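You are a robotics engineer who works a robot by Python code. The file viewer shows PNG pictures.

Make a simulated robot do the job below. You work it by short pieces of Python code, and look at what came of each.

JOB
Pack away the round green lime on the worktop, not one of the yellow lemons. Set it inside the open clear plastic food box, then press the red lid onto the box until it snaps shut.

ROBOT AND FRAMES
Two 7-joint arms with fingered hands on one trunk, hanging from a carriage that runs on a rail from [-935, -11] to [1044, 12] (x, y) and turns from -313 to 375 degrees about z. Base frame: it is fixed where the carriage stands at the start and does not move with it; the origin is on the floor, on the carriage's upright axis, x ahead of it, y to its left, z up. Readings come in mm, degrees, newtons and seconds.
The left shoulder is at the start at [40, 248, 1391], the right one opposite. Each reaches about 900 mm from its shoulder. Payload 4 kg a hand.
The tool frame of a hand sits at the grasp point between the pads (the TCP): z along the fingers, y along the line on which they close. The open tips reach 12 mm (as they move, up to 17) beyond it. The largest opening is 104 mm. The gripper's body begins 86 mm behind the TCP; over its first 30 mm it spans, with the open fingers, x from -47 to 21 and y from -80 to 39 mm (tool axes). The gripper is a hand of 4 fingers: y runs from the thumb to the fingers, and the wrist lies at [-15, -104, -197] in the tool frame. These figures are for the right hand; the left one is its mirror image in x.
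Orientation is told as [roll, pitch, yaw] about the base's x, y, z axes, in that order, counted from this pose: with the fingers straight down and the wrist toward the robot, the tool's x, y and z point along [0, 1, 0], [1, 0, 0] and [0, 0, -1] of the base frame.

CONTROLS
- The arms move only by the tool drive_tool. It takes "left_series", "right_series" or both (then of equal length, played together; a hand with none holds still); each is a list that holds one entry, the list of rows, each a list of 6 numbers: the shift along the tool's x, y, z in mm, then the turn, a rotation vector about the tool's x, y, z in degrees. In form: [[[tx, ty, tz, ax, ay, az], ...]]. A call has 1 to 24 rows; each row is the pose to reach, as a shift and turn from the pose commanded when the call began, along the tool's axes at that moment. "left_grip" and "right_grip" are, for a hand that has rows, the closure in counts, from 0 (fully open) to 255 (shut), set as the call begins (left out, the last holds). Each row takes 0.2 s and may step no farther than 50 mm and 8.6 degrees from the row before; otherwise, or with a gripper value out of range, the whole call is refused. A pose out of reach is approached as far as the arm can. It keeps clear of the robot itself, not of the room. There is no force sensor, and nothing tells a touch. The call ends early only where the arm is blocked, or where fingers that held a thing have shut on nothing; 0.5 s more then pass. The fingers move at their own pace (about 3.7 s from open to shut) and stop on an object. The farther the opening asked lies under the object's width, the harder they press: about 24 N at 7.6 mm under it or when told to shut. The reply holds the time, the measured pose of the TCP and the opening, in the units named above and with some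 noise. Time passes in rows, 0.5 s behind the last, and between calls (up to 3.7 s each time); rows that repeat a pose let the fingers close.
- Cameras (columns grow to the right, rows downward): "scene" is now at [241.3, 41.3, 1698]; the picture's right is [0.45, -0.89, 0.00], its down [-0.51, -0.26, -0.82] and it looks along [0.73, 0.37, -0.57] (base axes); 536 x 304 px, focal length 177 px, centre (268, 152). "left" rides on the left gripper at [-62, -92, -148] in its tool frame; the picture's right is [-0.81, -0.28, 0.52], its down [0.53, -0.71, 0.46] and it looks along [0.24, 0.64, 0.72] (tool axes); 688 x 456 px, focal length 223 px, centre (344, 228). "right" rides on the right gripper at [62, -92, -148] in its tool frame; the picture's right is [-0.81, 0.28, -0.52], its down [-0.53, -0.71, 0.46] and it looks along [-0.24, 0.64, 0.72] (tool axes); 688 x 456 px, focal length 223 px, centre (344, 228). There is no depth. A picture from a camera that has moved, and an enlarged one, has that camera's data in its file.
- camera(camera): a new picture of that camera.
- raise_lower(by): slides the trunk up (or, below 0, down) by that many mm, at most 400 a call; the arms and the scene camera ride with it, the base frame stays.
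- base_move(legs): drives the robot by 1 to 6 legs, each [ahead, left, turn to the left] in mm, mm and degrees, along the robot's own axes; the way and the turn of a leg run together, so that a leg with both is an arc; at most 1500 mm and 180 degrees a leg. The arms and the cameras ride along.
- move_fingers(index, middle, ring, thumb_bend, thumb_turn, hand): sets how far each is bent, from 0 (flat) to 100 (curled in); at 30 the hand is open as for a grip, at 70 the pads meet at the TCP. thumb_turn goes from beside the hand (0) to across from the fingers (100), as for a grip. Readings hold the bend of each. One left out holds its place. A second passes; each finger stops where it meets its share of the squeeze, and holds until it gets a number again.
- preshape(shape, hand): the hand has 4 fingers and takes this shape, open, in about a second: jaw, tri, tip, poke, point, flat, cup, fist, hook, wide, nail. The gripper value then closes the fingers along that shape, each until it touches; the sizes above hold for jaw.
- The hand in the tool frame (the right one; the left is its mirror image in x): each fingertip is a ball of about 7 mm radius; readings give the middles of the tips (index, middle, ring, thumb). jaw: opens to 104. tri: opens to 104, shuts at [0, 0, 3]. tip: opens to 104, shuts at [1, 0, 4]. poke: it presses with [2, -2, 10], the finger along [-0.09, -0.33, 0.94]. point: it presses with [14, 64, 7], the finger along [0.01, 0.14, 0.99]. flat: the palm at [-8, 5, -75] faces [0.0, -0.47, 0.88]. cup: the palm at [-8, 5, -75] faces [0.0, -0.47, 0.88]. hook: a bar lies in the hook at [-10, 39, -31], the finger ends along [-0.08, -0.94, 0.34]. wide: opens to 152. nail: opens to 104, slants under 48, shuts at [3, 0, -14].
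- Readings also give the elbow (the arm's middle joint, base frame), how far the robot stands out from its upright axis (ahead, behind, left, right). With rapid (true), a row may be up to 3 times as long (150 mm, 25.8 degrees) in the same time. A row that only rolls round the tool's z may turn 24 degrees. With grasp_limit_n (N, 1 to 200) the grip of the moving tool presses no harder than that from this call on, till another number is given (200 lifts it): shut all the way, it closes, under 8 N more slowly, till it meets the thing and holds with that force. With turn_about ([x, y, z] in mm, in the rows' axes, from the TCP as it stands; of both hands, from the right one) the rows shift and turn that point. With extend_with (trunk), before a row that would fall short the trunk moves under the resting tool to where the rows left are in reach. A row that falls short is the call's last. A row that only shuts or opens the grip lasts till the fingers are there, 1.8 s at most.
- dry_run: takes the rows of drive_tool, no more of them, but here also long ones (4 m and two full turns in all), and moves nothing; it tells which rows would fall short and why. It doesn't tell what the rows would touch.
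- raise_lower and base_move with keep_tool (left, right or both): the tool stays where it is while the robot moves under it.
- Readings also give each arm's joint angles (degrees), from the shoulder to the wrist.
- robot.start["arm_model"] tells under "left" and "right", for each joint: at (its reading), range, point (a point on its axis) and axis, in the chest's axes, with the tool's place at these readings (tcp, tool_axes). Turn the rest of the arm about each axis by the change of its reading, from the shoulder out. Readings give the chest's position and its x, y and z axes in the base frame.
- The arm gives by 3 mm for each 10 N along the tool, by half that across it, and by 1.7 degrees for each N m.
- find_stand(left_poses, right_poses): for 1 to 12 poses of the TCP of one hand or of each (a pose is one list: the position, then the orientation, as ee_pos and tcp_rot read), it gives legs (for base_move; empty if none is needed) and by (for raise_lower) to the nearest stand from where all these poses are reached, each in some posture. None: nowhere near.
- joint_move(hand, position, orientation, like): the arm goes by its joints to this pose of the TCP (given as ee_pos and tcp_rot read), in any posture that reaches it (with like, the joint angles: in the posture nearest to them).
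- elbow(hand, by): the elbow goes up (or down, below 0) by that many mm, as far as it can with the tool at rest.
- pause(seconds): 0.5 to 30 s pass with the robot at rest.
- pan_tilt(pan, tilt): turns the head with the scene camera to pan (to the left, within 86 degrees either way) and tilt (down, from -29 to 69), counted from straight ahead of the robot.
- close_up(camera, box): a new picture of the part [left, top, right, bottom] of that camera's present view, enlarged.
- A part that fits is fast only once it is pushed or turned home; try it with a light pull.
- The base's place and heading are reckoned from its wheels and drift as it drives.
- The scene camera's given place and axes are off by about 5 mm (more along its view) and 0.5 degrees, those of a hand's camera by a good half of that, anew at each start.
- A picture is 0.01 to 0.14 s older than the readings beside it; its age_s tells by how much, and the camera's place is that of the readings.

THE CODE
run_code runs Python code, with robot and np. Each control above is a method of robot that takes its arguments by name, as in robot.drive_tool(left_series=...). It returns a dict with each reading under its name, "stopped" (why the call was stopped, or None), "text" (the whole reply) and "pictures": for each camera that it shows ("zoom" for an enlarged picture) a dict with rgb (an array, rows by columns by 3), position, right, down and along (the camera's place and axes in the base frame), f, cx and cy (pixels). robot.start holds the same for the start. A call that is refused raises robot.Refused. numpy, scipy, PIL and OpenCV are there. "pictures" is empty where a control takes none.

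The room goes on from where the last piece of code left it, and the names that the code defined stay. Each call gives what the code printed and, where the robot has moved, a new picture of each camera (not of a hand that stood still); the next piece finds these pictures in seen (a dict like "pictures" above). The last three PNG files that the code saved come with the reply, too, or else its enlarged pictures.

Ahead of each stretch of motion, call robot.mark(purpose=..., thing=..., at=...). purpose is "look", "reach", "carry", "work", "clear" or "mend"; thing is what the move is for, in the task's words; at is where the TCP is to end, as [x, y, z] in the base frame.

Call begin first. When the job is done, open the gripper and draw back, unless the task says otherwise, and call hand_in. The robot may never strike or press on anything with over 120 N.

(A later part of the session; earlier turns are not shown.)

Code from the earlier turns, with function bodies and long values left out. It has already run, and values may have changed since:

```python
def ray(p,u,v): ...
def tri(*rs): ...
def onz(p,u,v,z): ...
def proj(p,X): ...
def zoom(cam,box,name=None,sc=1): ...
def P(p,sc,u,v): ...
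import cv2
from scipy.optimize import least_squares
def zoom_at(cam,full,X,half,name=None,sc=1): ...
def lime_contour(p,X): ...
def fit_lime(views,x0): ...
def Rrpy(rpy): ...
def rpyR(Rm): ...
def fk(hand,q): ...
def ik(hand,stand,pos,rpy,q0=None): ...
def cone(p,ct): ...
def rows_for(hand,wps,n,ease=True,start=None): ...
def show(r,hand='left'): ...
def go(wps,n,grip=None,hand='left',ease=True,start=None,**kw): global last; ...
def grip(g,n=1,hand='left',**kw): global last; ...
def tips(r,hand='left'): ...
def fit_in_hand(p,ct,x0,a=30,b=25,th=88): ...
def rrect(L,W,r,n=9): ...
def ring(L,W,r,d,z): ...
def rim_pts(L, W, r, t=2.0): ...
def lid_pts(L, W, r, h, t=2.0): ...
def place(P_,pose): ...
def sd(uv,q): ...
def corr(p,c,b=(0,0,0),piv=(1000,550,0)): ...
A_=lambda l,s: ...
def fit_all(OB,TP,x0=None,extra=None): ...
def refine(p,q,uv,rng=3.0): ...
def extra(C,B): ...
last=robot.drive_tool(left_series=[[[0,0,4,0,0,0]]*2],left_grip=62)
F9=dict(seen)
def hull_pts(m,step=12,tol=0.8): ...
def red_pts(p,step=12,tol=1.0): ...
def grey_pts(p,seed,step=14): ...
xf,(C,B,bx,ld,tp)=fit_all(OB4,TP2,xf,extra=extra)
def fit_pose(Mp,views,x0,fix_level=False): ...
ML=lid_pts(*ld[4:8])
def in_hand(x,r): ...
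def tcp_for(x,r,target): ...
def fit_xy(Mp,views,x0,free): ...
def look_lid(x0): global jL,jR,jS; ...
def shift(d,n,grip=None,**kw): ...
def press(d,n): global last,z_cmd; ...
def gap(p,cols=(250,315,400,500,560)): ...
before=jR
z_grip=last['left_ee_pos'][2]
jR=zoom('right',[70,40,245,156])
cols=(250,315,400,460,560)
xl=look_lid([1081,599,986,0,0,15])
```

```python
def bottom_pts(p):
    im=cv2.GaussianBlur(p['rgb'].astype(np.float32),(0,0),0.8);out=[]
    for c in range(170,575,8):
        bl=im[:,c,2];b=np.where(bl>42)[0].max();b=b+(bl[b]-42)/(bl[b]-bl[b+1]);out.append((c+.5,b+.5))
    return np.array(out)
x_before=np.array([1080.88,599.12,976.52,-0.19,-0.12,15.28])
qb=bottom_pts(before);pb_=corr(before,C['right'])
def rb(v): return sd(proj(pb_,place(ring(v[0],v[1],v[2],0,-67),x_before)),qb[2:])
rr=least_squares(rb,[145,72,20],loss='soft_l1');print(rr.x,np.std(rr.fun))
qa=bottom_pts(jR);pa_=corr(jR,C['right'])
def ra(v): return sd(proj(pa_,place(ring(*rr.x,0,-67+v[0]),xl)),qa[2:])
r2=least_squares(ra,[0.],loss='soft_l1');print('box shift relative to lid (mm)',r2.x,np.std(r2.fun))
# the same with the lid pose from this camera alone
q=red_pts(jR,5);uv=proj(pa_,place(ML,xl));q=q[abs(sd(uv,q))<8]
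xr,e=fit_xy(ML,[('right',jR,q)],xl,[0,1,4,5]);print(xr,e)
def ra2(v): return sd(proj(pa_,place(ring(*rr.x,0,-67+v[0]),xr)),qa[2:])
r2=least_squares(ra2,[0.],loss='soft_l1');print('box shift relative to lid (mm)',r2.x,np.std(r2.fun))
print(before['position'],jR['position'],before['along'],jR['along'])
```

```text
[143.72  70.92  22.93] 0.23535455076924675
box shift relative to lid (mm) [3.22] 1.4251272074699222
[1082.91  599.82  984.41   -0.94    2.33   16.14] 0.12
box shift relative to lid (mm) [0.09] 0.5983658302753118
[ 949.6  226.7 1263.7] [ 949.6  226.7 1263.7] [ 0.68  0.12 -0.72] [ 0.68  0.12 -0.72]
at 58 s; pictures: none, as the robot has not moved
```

```python
robot.mark(purpose='carry',thing='closed food box',at=[1084,598,970])
press(10.5,4)
robot.mark(purpose='clear',thing='closed food box',at=[985,590,1130])
grip(40,1)
go([[1083,597,1020,0,0,104],[985,590,1130,0,0,65]],10)
kS=zoom_at('scene',F9['scene'],[1080,597,950],42,'a.png',2.5)
kR=zoom('right',[70,40,245,156],'c.png',2)
print(gap(before,(250,315,400,560)),gap(kR,(250,315,400,560)))
V=[('right',kR,red_pts(kR)),('scene',kS,red_pts(kS,6))]
print(fit_pose(ML,V,[1082,598,976,0,0,15]))
```

```text
stopped None t 59.8
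_ee_pos [1083.7, 598.9, 969.0]
_tcp_rot [-0.1, -0.3, 105.5]
_grip_width 93.2
_shape wide
_bend [33.0, 35.0, 35.0, 34.0, 98.0]
_fingertips [[-6.5, 56.2, 3.1], [11.5, 52.7, 4.3], [28.6, 53.0, 0.0], [1.7, -57.1, 2.3]]
_joint angles [14.2, 17.8, -11.4, 95.8, -17.4, -101.4, 78.6]
_elbow [769.2, 377.9, 1097.3]
[819.7, 9.8, 1391.0] [819.3, 11.8, 30.9]
commanded z 970.5 give -1.5
stopped None t 61.2
_ee_pos [1084.0, 597.1, 968.4]
_tcp_rot [0.0, -0.2, 105.5]
_grip_width 127.8
_shape wide
_bend [23.0, 23.0, 22.0, 0.0, 100.0]
_fingertips [[-5.7, 70.3, -3.9], [10.8, 71.0, -3.0], [26.6, 72.9, -7.4], [0.1, -72.1, -5.2]]
_joint angles [14.3, 17.7, -11.5, 95.6, -17.3, -101.3, 78.7]
_elbow [774.5, 378.8, 1097.1]
[819.7, 9.8, 1390.9] [819.3, 11.8, 30.8]
stopped None t 63.6
_ee_pos [985.7, 593.3, 1131.9]
_tcp_rot [0.1, 0.1, 64.5]
_grip_width 127.9
_shape wide
_bend [24.0, 23.0, 22.0, 0.0, 100.0]
_fingertips [[-6.7, 69.8, -4.7], [10.8, 71.0, -3.0], [26.6, 72.9, -7.4], [0.1, -72.1, -5.2]]
_joint angles [-1.9, 35.0, 13.0, 131.8, 17.1, -101.7, 39.1]
_elbow [647.5, 414.9, 1129.7]
[820.5, 10.2, 1391.2] [819.3, 11.8, 30.8]
[(319.7, 383.5, 63.9), (328.1, 400.5, 72.4), (312.4, 381.6, 69.2), (277.1, 338.2, 61.1)] [(323.0, 384.3, 61.3), (333.9, 405.2, 71.3), (318.7, 387.4, 68.6), (283.4, 343.0, 59.6)]
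(array([1080.1 ,  593.61,  979.05,   -0.78,    0.41,   15.79]), [0.12, 0.13])
at 64 s; pictures: scene, left, a.png, c.png
```

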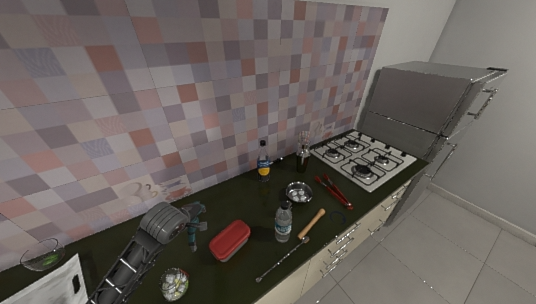

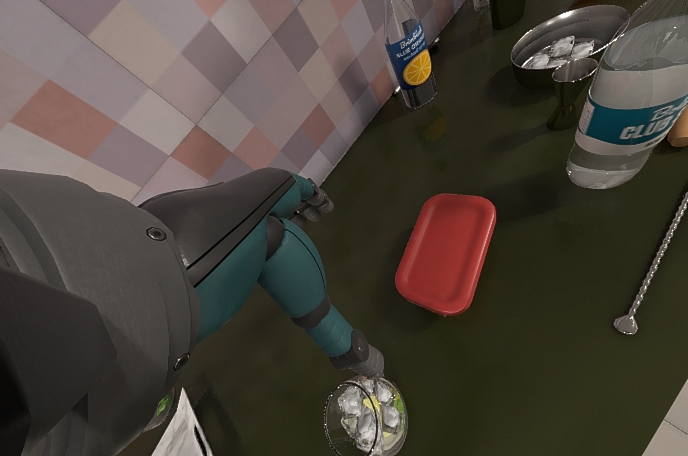

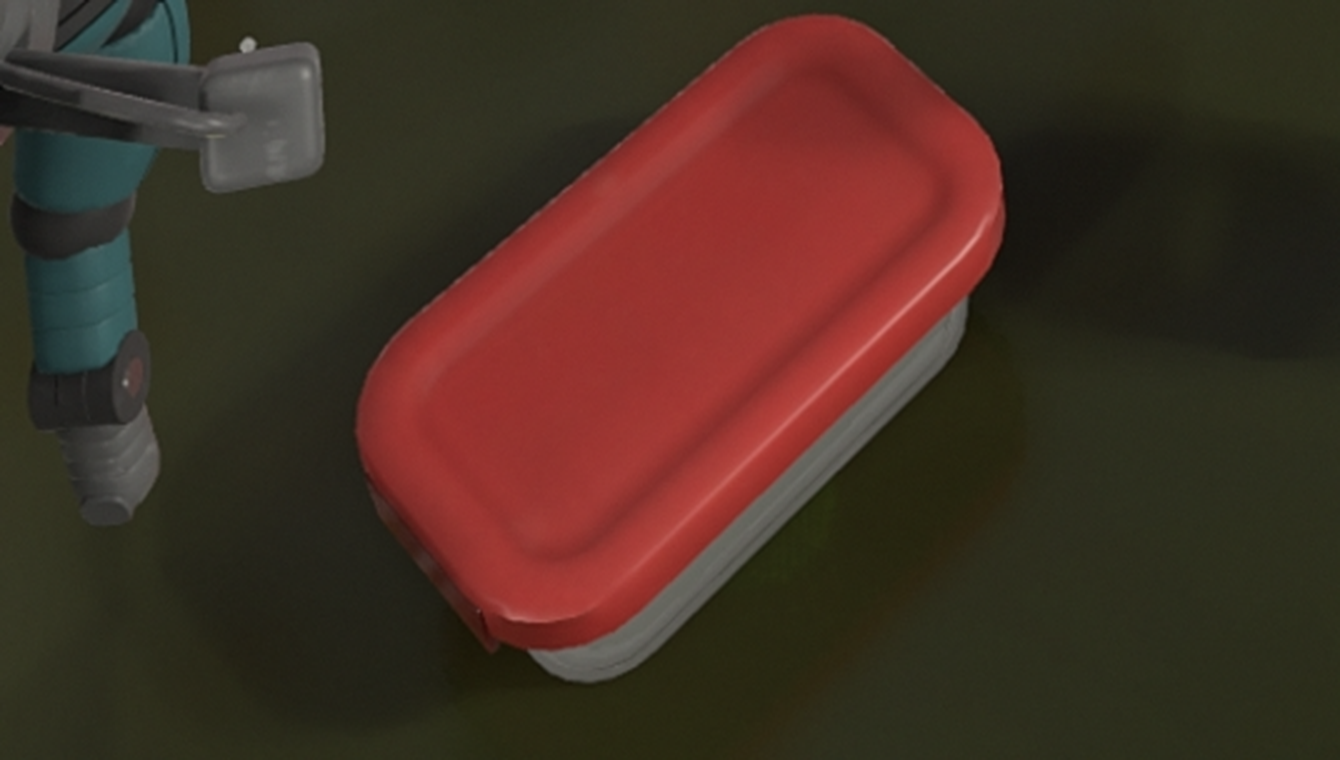

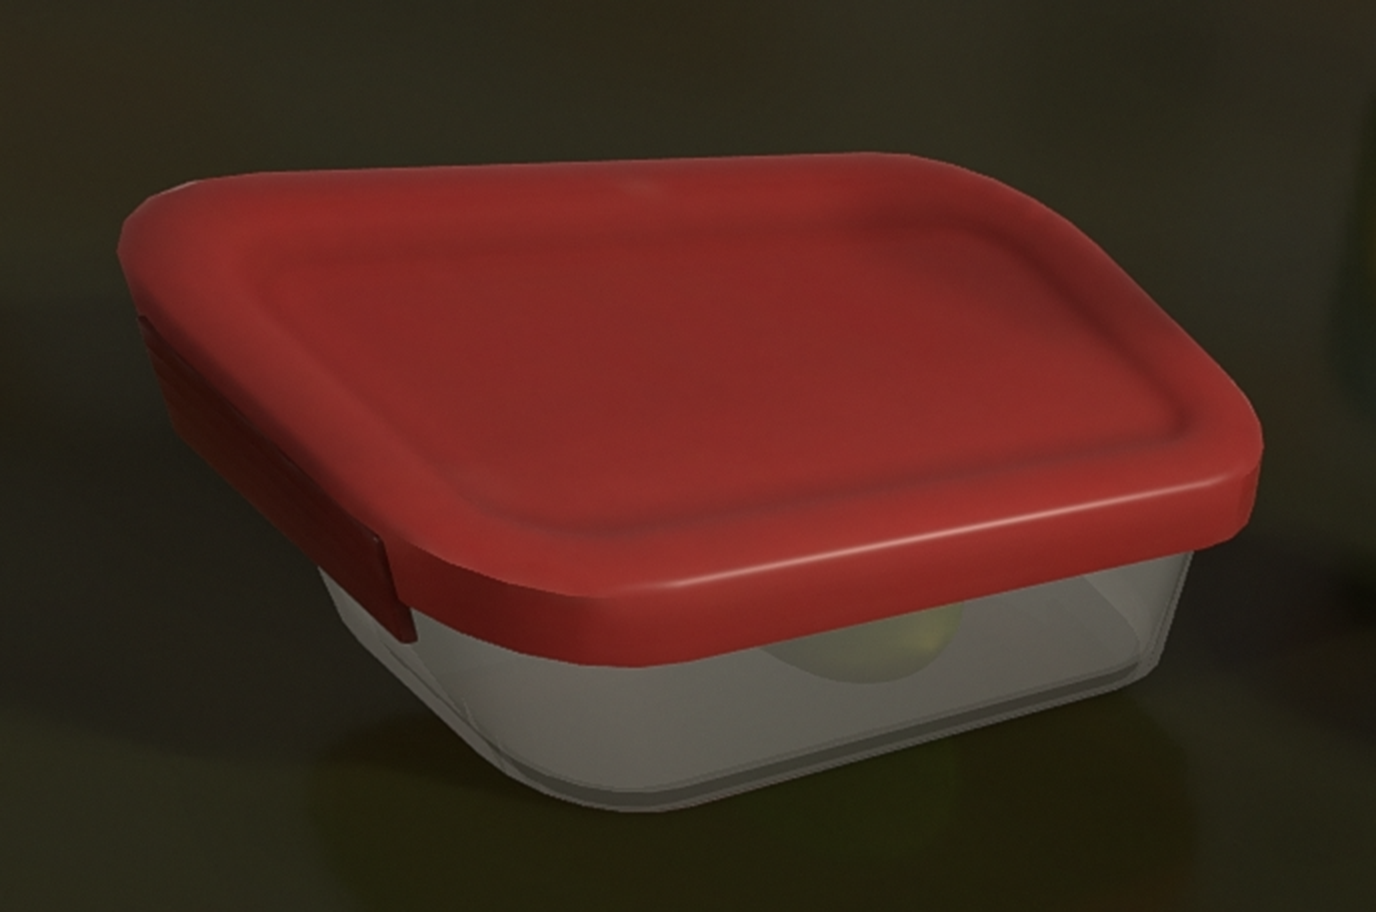

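Request:
hand_in()

```text
Handed in.
```

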